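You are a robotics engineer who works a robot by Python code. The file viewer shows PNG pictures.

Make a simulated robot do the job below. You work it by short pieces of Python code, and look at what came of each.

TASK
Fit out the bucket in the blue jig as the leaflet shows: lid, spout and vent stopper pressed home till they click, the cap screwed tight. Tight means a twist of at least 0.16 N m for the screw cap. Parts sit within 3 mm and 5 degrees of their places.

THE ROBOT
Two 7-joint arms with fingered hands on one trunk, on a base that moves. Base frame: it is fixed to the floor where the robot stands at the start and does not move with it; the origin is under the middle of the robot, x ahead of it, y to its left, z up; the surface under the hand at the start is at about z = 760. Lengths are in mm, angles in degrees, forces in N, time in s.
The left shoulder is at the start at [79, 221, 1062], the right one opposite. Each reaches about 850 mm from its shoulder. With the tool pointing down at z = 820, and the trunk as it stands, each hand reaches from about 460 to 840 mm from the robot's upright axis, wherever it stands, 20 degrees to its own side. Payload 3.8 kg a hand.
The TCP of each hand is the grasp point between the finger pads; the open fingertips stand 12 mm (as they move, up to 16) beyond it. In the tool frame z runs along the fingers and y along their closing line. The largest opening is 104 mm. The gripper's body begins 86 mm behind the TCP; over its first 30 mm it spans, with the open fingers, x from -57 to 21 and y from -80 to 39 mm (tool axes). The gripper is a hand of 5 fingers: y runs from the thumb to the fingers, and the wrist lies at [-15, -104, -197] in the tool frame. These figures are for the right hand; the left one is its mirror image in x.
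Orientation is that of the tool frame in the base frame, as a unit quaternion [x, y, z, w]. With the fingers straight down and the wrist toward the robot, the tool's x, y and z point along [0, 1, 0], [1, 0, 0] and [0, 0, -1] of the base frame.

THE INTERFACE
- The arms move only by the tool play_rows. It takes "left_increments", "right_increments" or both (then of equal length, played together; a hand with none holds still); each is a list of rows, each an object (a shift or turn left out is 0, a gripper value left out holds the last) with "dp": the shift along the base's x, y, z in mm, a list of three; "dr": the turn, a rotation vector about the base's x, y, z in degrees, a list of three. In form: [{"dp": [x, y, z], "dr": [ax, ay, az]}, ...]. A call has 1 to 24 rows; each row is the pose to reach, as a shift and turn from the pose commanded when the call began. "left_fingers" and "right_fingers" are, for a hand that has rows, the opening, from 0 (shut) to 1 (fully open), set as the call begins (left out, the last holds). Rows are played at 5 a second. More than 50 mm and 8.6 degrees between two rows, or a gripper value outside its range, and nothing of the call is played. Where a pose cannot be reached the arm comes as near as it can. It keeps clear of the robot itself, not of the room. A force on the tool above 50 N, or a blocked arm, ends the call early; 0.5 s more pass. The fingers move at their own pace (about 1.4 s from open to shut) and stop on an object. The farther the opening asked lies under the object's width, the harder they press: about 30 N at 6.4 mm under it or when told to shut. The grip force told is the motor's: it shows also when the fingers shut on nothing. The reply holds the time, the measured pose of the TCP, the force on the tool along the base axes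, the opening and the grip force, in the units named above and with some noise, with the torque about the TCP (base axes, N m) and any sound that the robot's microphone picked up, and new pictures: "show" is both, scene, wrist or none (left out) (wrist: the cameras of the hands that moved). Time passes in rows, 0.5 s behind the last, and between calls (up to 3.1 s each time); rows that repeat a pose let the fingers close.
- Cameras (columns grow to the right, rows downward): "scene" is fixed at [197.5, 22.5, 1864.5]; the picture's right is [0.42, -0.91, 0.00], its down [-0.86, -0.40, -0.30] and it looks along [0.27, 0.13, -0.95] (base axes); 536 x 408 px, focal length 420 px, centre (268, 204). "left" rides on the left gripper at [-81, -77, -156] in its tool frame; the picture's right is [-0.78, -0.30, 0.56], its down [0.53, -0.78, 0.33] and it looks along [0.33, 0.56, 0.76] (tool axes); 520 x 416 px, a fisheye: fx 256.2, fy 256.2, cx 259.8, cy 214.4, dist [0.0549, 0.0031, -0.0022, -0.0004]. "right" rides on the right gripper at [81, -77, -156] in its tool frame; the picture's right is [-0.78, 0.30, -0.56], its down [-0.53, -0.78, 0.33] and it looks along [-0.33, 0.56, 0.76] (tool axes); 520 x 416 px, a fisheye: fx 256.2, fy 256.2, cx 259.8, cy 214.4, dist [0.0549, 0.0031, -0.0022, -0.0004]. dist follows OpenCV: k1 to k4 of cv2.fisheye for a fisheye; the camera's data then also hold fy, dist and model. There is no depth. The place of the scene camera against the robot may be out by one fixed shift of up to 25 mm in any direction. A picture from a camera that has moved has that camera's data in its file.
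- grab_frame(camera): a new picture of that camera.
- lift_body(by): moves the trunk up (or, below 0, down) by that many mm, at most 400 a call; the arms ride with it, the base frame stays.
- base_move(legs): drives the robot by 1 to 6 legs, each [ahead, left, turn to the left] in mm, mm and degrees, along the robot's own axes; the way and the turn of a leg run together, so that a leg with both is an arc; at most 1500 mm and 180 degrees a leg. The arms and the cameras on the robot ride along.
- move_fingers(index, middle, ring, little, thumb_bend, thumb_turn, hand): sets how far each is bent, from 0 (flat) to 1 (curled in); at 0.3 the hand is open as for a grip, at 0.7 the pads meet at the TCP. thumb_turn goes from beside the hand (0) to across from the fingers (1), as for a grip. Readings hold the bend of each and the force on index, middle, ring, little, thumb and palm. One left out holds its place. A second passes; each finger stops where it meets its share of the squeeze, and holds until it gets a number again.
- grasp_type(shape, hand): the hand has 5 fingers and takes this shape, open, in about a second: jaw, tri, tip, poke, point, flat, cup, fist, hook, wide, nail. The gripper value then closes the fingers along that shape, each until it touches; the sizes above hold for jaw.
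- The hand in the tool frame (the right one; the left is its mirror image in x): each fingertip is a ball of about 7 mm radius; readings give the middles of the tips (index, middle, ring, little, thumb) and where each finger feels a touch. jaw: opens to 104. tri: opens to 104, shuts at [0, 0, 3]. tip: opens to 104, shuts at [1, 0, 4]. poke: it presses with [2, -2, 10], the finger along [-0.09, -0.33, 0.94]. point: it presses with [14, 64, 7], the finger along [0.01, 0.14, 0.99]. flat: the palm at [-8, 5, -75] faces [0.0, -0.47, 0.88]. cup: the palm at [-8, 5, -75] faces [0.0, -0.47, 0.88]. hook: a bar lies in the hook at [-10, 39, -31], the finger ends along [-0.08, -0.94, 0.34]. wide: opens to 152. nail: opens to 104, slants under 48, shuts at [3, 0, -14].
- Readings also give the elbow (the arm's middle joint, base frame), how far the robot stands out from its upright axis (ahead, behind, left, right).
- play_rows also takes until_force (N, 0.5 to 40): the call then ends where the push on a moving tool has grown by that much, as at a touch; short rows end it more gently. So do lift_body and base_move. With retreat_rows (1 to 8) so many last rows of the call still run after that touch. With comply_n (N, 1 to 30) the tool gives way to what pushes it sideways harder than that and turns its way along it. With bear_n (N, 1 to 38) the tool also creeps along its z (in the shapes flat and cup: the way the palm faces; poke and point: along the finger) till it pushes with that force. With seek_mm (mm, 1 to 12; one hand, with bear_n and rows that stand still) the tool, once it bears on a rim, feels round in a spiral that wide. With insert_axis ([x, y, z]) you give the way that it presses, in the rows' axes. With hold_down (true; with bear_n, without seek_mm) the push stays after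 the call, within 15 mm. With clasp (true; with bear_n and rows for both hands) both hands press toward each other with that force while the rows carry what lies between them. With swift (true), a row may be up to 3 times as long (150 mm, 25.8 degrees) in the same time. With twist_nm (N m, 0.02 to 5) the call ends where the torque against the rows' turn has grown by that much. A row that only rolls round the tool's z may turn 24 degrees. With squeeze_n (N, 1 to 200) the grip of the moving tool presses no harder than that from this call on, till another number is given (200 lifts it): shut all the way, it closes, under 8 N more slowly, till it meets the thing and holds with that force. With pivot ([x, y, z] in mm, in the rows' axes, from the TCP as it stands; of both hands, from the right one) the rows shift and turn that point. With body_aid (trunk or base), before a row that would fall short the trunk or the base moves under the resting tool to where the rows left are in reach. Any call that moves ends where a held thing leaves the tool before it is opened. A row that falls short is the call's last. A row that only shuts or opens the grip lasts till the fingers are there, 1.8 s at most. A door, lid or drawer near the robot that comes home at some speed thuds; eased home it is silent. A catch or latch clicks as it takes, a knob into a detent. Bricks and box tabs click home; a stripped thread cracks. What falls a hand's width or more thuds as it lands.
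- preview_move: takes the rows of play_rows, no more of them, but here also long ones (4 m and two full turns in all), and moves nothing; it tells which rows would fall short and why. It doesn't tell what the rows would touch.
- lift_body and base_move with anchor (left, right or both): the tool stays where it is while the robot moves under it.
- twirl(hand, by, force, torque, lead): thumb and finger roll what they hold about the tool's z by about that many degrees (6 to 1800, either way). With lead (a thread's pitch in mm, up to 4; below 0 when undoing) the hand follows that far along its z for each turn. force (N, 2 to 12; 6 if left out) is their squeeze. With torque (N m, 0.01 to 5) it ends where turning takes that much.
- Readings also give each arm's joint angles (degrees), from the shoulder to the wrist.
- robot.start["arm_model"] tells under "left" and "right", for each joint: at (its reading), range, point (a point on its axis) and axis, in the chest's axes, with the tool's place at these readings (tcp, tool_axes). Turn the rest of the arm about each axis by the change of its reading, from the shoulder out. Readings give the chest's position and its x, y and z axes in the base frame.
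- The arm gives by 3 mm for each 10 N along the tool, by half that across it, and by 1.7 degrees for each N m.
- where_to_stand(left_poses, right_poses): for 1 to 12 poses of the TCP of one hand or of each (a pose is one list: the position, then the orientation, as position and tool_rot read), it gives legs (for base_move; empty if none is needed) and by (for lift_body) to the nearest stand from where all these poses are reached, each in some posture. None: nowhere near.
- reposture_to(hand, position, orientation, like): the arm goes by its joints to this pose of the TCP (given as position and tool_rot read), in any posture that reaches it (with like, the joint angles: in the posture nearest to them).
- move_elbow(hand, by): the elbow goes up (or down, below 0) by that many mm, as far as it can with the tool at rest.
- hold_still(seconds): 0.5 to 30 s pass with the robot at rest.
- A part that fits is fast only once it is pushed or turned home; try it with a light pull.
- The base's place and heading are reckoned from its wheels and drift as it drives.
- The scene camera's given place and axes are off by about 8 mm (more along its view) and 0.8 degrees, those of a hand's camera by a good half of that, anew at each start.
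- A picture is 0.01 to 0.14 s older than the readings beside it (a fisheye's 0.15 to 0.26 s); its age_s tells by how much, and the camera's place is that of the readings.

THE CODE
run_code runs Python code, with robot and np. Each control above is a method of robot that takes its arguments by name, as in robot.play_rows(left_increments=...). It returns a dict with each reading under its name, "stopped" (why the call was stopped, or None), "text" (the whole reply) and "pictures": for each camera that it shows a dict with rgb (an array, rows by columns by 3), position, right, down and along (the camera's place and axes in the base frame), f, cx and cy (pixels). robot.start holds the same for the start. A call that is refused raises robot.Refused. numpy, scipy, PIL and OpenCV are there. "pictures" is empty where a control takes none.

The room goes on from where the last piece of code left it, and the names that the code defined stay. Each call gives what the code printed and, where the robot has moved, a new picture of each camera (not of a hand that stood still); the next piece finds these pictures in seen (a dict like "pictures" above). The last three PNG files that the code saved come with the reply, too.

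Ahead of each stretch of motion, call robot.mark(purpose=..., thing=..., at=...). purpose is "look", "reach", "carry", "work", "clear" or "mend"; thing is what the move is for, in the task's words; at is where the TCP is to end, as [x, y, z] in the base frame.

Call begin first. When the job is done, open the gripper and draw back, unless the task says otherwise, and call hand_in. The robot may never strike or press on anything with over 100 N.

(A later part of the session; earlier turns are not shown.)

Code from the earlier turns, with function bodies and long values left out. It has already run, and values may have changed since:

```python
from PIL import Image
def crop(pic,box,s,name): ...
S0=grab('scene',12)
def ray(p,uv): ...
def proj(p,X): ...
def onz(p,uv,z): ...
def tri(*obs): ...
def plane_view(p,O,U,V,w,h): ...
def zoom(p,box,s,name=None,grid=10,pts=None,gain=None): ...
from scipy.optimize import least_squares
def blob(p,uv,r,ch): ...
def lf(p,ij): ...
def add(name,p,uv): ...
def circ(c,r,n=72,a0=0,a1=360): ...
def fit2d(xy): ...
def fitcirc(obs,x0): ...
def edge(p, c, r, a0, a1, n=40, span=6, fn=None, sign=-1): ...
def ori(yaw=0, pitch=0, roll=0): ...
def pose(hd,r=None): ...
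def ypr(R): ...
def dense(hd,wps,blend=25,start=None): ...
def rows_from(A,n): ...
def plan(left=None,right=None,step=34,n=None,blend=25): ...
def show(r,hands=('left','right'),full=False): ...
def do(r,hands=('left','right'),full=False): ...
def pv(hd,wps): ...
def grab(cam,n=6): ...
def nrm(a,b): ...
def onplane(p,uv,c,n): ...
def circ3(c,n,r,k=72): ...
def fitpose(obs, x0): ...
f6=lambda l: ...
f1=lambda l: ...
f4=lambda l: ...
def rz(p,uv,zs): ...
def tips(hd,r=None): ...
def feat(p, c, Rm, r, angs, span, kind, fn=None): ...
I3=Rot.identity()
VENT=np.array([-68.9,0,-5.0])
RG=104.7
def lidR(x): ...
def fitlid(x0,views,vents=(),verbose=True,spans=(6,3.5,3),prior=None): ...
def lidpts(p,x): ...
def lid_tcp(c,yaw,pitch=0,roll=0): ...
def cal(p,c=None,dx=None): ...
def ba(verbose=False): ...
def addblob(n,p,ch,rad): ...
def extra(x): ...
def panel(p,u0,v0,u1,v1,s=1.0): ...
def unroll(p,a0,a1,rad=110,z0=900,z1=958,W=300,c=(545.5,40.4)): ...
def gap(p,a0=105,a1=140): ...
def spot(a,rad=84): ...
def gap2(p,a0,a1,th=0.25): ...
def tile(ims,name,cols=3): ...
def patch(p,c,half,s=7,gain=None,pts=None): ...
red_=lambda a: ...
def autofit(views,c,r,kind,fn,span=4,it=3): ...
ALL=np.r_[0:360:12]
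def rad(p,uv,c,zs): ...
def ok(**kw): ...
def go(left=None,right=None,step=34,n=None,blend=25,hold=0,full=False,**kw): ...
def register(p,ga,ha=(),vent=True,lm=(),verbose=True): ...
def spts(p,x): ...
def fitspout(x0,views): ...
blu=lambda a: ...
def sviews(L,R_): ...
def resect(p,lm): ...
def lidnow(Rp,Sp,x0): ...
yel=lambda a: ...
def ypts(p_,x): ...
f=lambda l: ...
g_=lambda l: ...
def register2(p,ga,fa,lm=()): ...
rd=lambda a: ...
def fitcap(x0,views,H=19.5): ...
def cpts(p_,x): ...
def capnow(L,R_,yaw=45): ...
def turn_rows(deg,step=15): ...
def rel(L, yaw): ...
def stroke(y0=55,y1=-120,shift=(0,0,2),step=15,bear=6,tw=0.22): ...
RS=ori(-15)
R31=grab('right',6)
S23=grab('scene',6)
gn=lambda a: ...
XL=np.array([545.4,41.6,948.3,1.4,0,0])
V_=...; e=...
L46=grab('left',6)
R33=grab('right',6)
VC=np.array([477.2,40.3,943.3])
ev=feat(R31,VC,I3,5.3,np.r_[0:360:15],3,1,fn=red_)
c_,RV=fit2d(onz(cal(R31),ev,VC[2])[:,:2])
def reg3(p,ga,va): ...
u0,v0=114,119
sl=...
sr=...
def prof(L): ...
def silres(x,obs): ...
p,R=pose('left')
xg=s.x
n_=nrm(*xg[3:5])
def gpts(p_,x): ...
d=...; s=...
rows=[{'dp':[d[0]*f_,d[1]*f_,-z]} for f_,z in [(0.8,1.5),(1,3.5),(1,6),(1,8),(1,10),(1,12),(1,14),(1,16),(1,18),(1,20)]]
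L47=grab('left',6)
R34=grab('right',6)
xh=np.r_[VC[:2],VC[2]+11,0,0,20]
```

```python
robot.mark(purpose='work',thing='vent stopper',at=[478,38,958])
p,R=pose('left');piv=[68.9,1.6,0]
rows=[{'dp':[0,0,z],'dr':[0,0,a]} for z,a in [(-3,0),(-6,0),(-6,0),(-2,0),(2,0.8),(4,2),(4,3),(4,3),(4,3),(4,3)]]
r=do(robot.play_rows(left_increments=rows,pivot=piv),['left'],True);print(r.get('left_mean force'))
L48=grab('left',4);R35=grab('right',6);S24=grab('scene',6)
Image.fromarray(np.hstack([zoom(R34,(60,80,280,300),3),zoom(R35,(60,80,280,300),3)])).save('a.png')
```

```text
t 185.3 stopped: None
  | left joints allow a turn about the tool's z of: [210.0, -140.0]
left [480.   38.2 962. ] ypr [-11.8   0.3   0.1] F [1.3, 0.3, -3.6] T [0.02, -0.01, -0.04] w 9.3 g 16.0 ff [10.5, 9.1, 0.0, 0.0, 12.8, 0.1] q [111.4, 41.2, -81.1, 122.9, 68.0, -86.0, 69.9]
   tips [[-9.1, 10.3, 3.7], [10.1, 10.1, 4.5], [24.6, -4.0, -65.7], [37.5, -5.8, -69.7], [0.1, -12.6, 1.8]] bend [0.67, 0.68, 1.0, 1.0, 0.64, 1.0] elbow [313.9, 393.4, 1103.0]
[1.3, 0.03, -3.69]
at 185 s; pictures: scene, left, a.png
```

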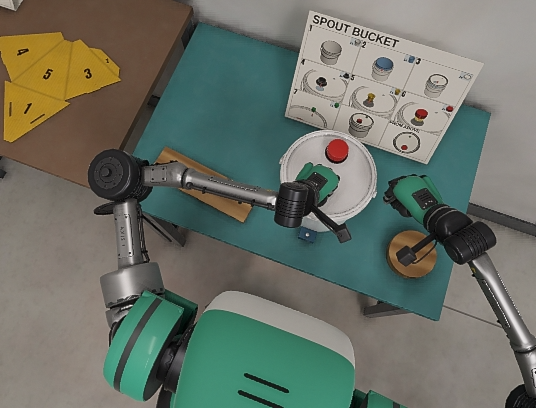

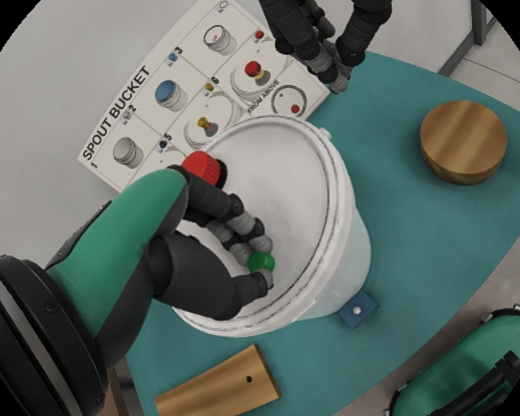

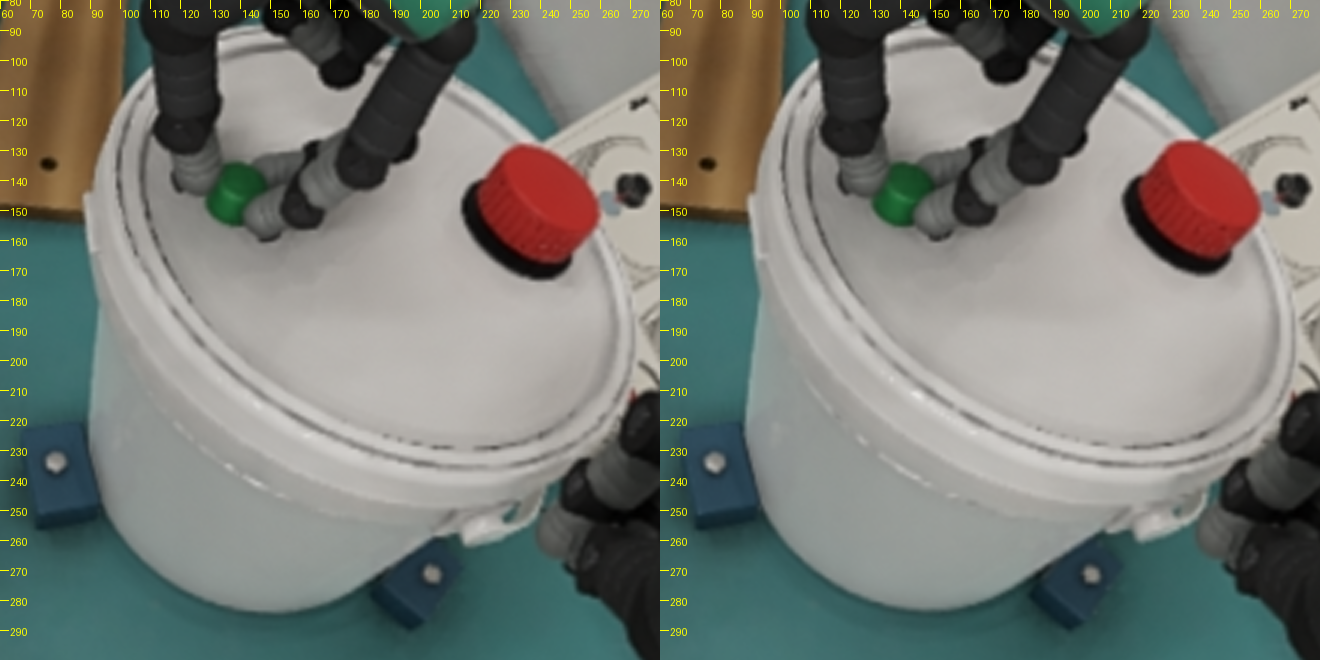

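```python
r=do(robot.play_rows(left_increments=[{'dp':[-0.5,0,-2.5]},{'dp':[-1,0,-4.5]},{'dp':[-1,0,-4.5]}]),['left'])
robot.mark(purpose='clear',thing='vent stopper',at=[445,250,1030])
r=do(robot.play_rows(left_increments=[{'dp':[0,0,z]} for z in (0,0.5,5,18,36)],left_fingers=0.45),['left'])
L49=grab('left',6);R36=grab('right',6)
r=go(left=[([470,70,1015],ori(-15)),([445,250,1030],ori(-20))],right=[([505,-220,1030],ori(25,-5))],left_fingers=1.0,right_fingers=1.0,step=32)
L50=grab('left',6);R37=grab('right',6);S25=grab('scene',8)
zoom(R36,(60,70,290,300),4.5,'a.png',grid=20)
zoom(S25,(270,115,395,250),8,'b.png')
```

```text
t 186.0 stopped: None
  | left joints allow a turn about the tool's z of: [210.0, -140.0]
left [477.4  36.8 957.2] ypr [-11.8   0.1  -0.1] F [-0.4, 0.3, 1.0] T [-0.01, -0.03, -0.01] w 9.2 g 15.8 ff [10.3, 8.6, 0.0, 0.0, 14.1, 0.0] q [111.0, 41.1, -81.3, 123.2, 67.4, -85.8, 70.4]
t 188.5 stopped: None
  | left joints allow a turn about the tool's z of: [210.0, -140.0]
left [478.   38.9 992.6] ypr [-11.6   0.3  -0. ] F [1.1, -0.3, 0.3] T [0.04, 0.02, 0.02] w 47.6 g 0.1 ff [0.0, 0.0, 0.0, 0.1, 0.0, 0.0] q [113.7, 40.3, -77.9, 121.1, 71.9, -88.8, 68.4]
t 190.7 stopped: None
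  | left joints allow a turn about the tool's z of: [180.0, -160.0]
  | right joints allow a turn about the tool's z of: [310.0, -10.0]
left [ 444.5  250.  1031.9] ypr [-20.1  -0.2   0.1] F [0.5, 0.2, -0.1] T [-0.02, 0.0, 0.01] w 98.4 g 0.2 ff [0.0, 0.0, 0.0, 0.1, 0.0, 0.0] q [111.7, 83.0, -66.5, 127.9, 93.6, -80.6, 27.3]
right [ 504.5 -219.  1030. ] ypr [24.8 -4.9  0.2] F [1.4, -0.2, 0.1] T [-0.01, 0.03, 0.0] w 96.9 g 0.0 ff [0.0, 0.1, 0.1, 0.0, 0.0, 0.1] q [103.8, 73.4, -62.8, 119.9, -92.3, 74.8, -156.4]
at 205 s; pictures: scene, right, left, a.png, b.png
```

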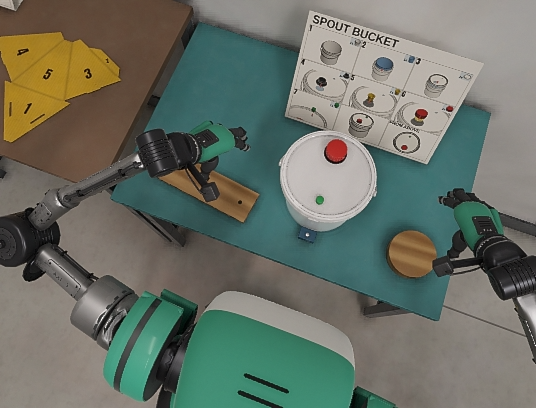

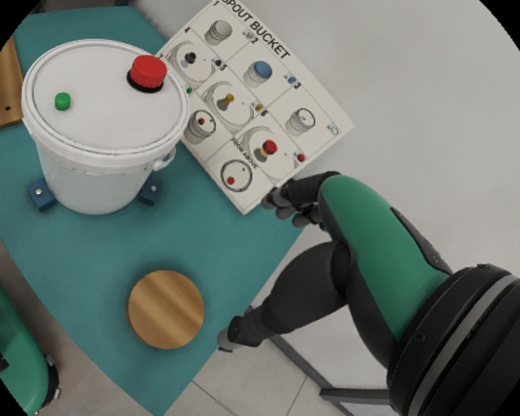

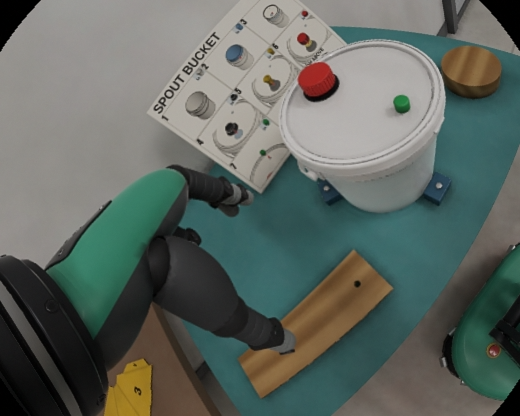

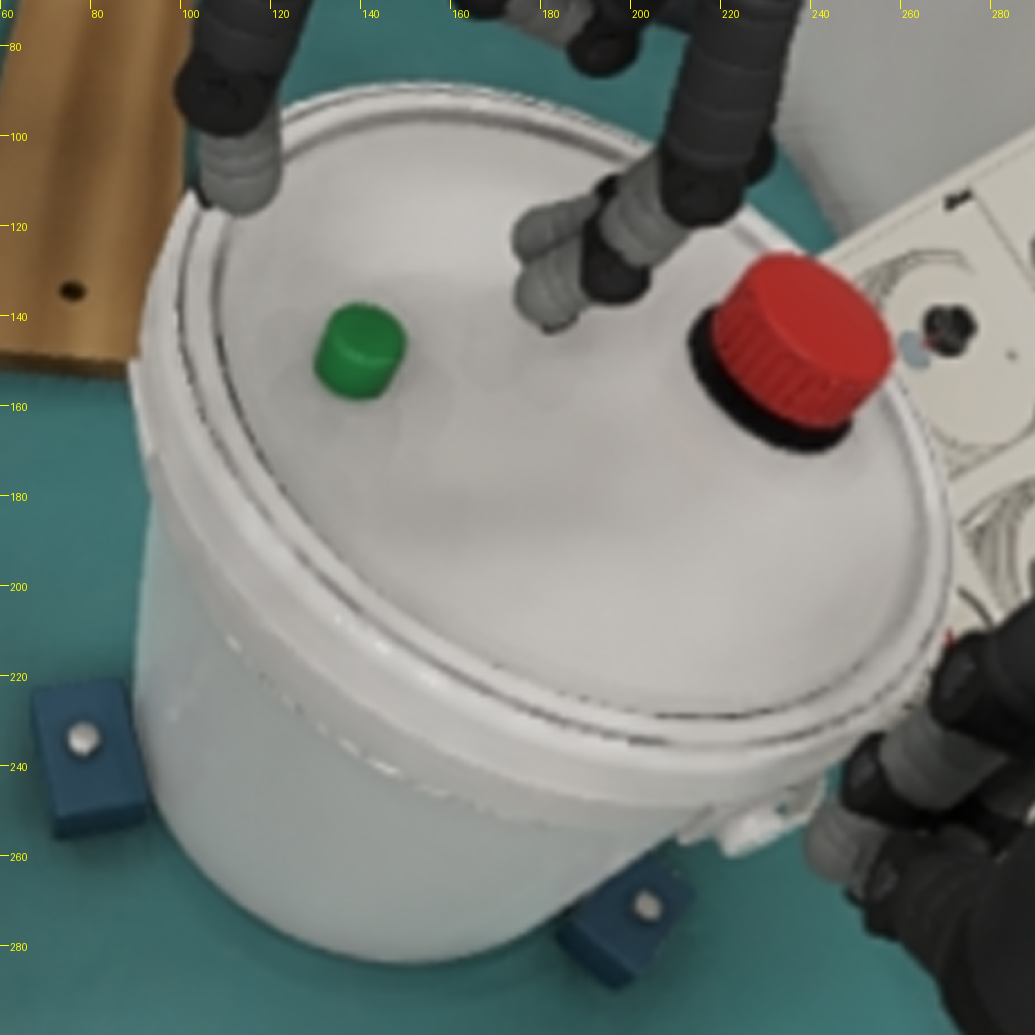

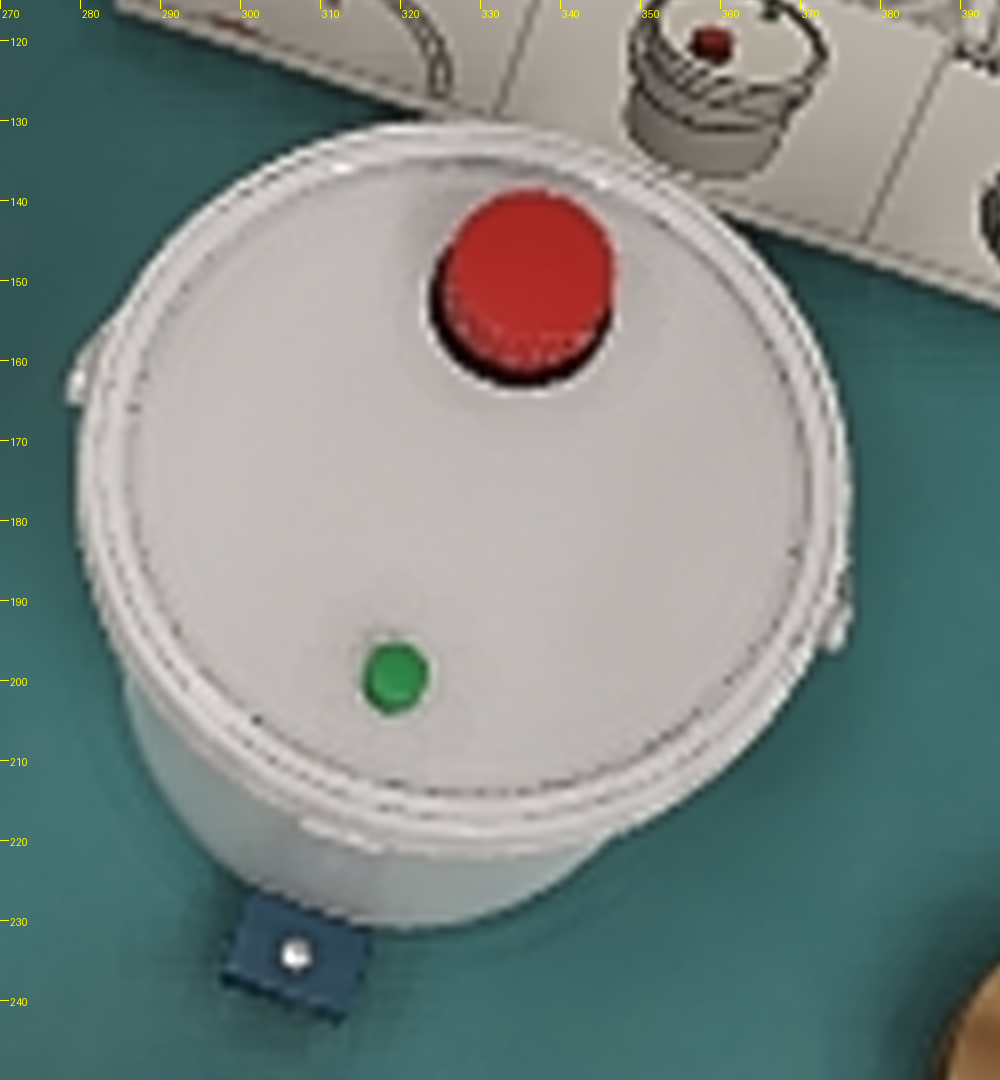

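```python
resect(R36,[('bolt','w',6),('bolt3','w',5)]);resect(R37,[('bolt','w',4),('bolt3','w',4),('gtop','g',3)]);resect(L50,[('bolt','w',5),('bolt2','w',4),('g7','g',4),('g7i','g',4)])
xn=fitlid([546,42.5,948.5,4.5,0,0],[(R36,np.r_[160:330:5],[]),(S25,np.r_[0:360:5],[]),(L50,np.r_[0:360:5],[]),(R37,np.r_[0:360:5],[])],spans=(4,3,3))
vs=[(p_,ALL) for p_ in (R36,L50,R37,S25)]
g_=tri(*[(cal(p_),blob(p_,blob(p_,proj(cal(p_),[477,37,950])[0],rad,'g'),rad,'g')) for p_,rad in [(R36,16),(L50,13),(R37,12),(S25,7),(L49,18)]]);print('stopper middle',g_)
c_=tri(*[(cal(p_),blob(p_,blob(p_,proj(cal(p_),[601,47,961])[0],rad,'r'),rad,'r')) for p_,rad in [(R36,26),(L50,24),(R37,24),(S25,15)]]);print('cap middle',c_)
v=c_[0]-g_[0];print('heading',np.degrees(np.arctan2(v[1],v[0])))
d=np.abs(S25['f32']-S0['f32']).mean(2)
Image.fromarray(np.clip(d*5,0,255).astype(np.uint8)).resize((1072,816)).save('a.png')
Image.fromarray(np.hstack([zoom(L50,(270,30,460,220),3.3),zoom(R37,(10,30,200,220),3.3)])).save('b.png')
```

```text
dx [ 0.73  0.56 -0.55  0.09 -0.1   0.01] [ 0.2  0.  -0.2 -0.1]
dx [ 0.51  0.59 -0.48  0.14 -0.05 -0.08] [ 0.2 -0.  -0.3 -0.   0.   0.1]
dx [ 0.24  0.03 -0.57  0.05  0.04 -0.06] [-0.1 -0.   0.   0.1  0.  -0.   0.1 -0. ]
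lid [  546.53    42.28   948.63 -1090.67    -0.12     0.39] n [34, 69, 64, 55] mad 0.25
stopper middle (array([478.75,  35.76, 951.94]), [array([ 0.7, -0.4]), array([0.6, 0.2]), array([0.2, 0.2]), array([-0. , -0.1]), array([0.1, 0.4])])
cap middle (array([601.4 ,  47.21, 962.71]), [array([0. , 0.1]), array([ 0.1, -0.1]), array([ 0.3, -0. ]), array([-0.2,  0. ])])
heading 5.332973877858564
at 205 s; pictures: a.png, b.png
```

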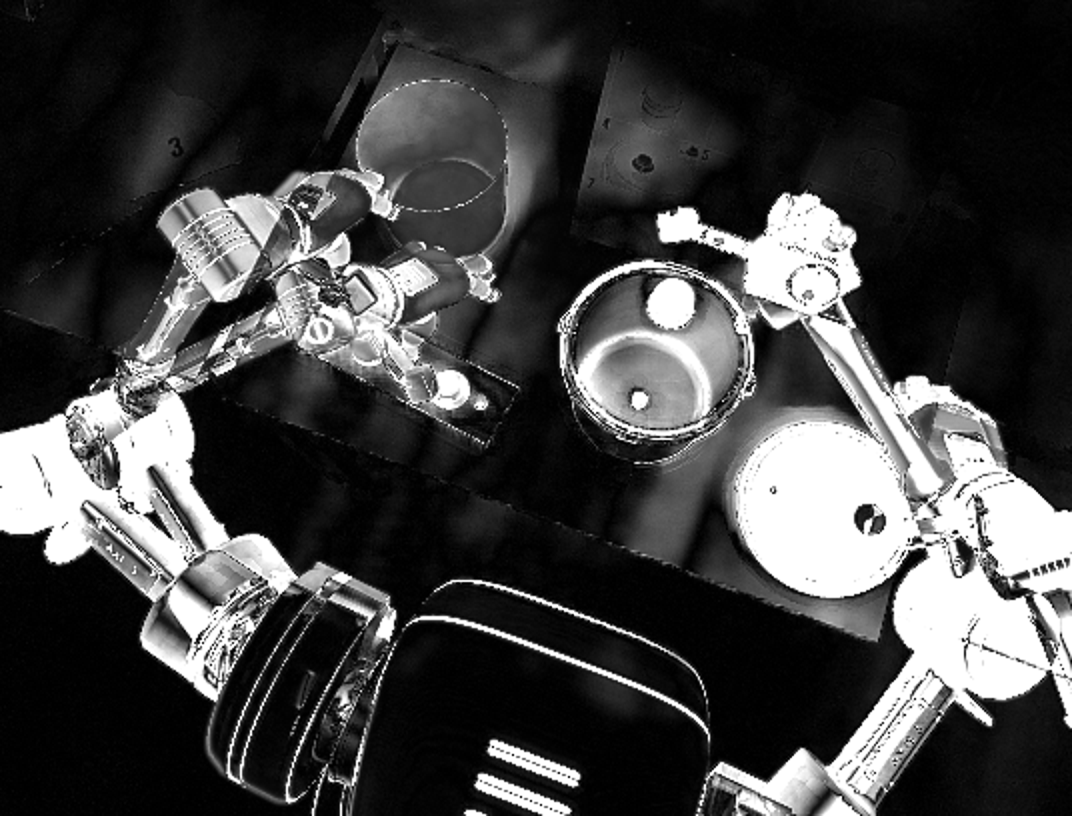

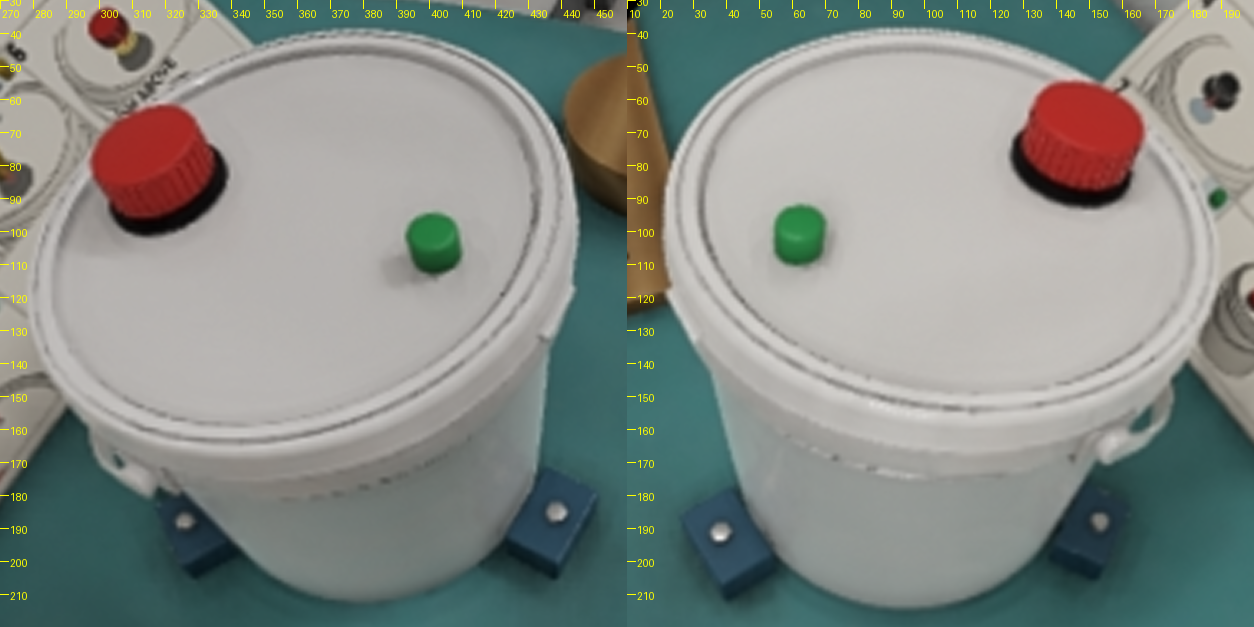

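Request:
hand_in()

```text
Handed in.
```

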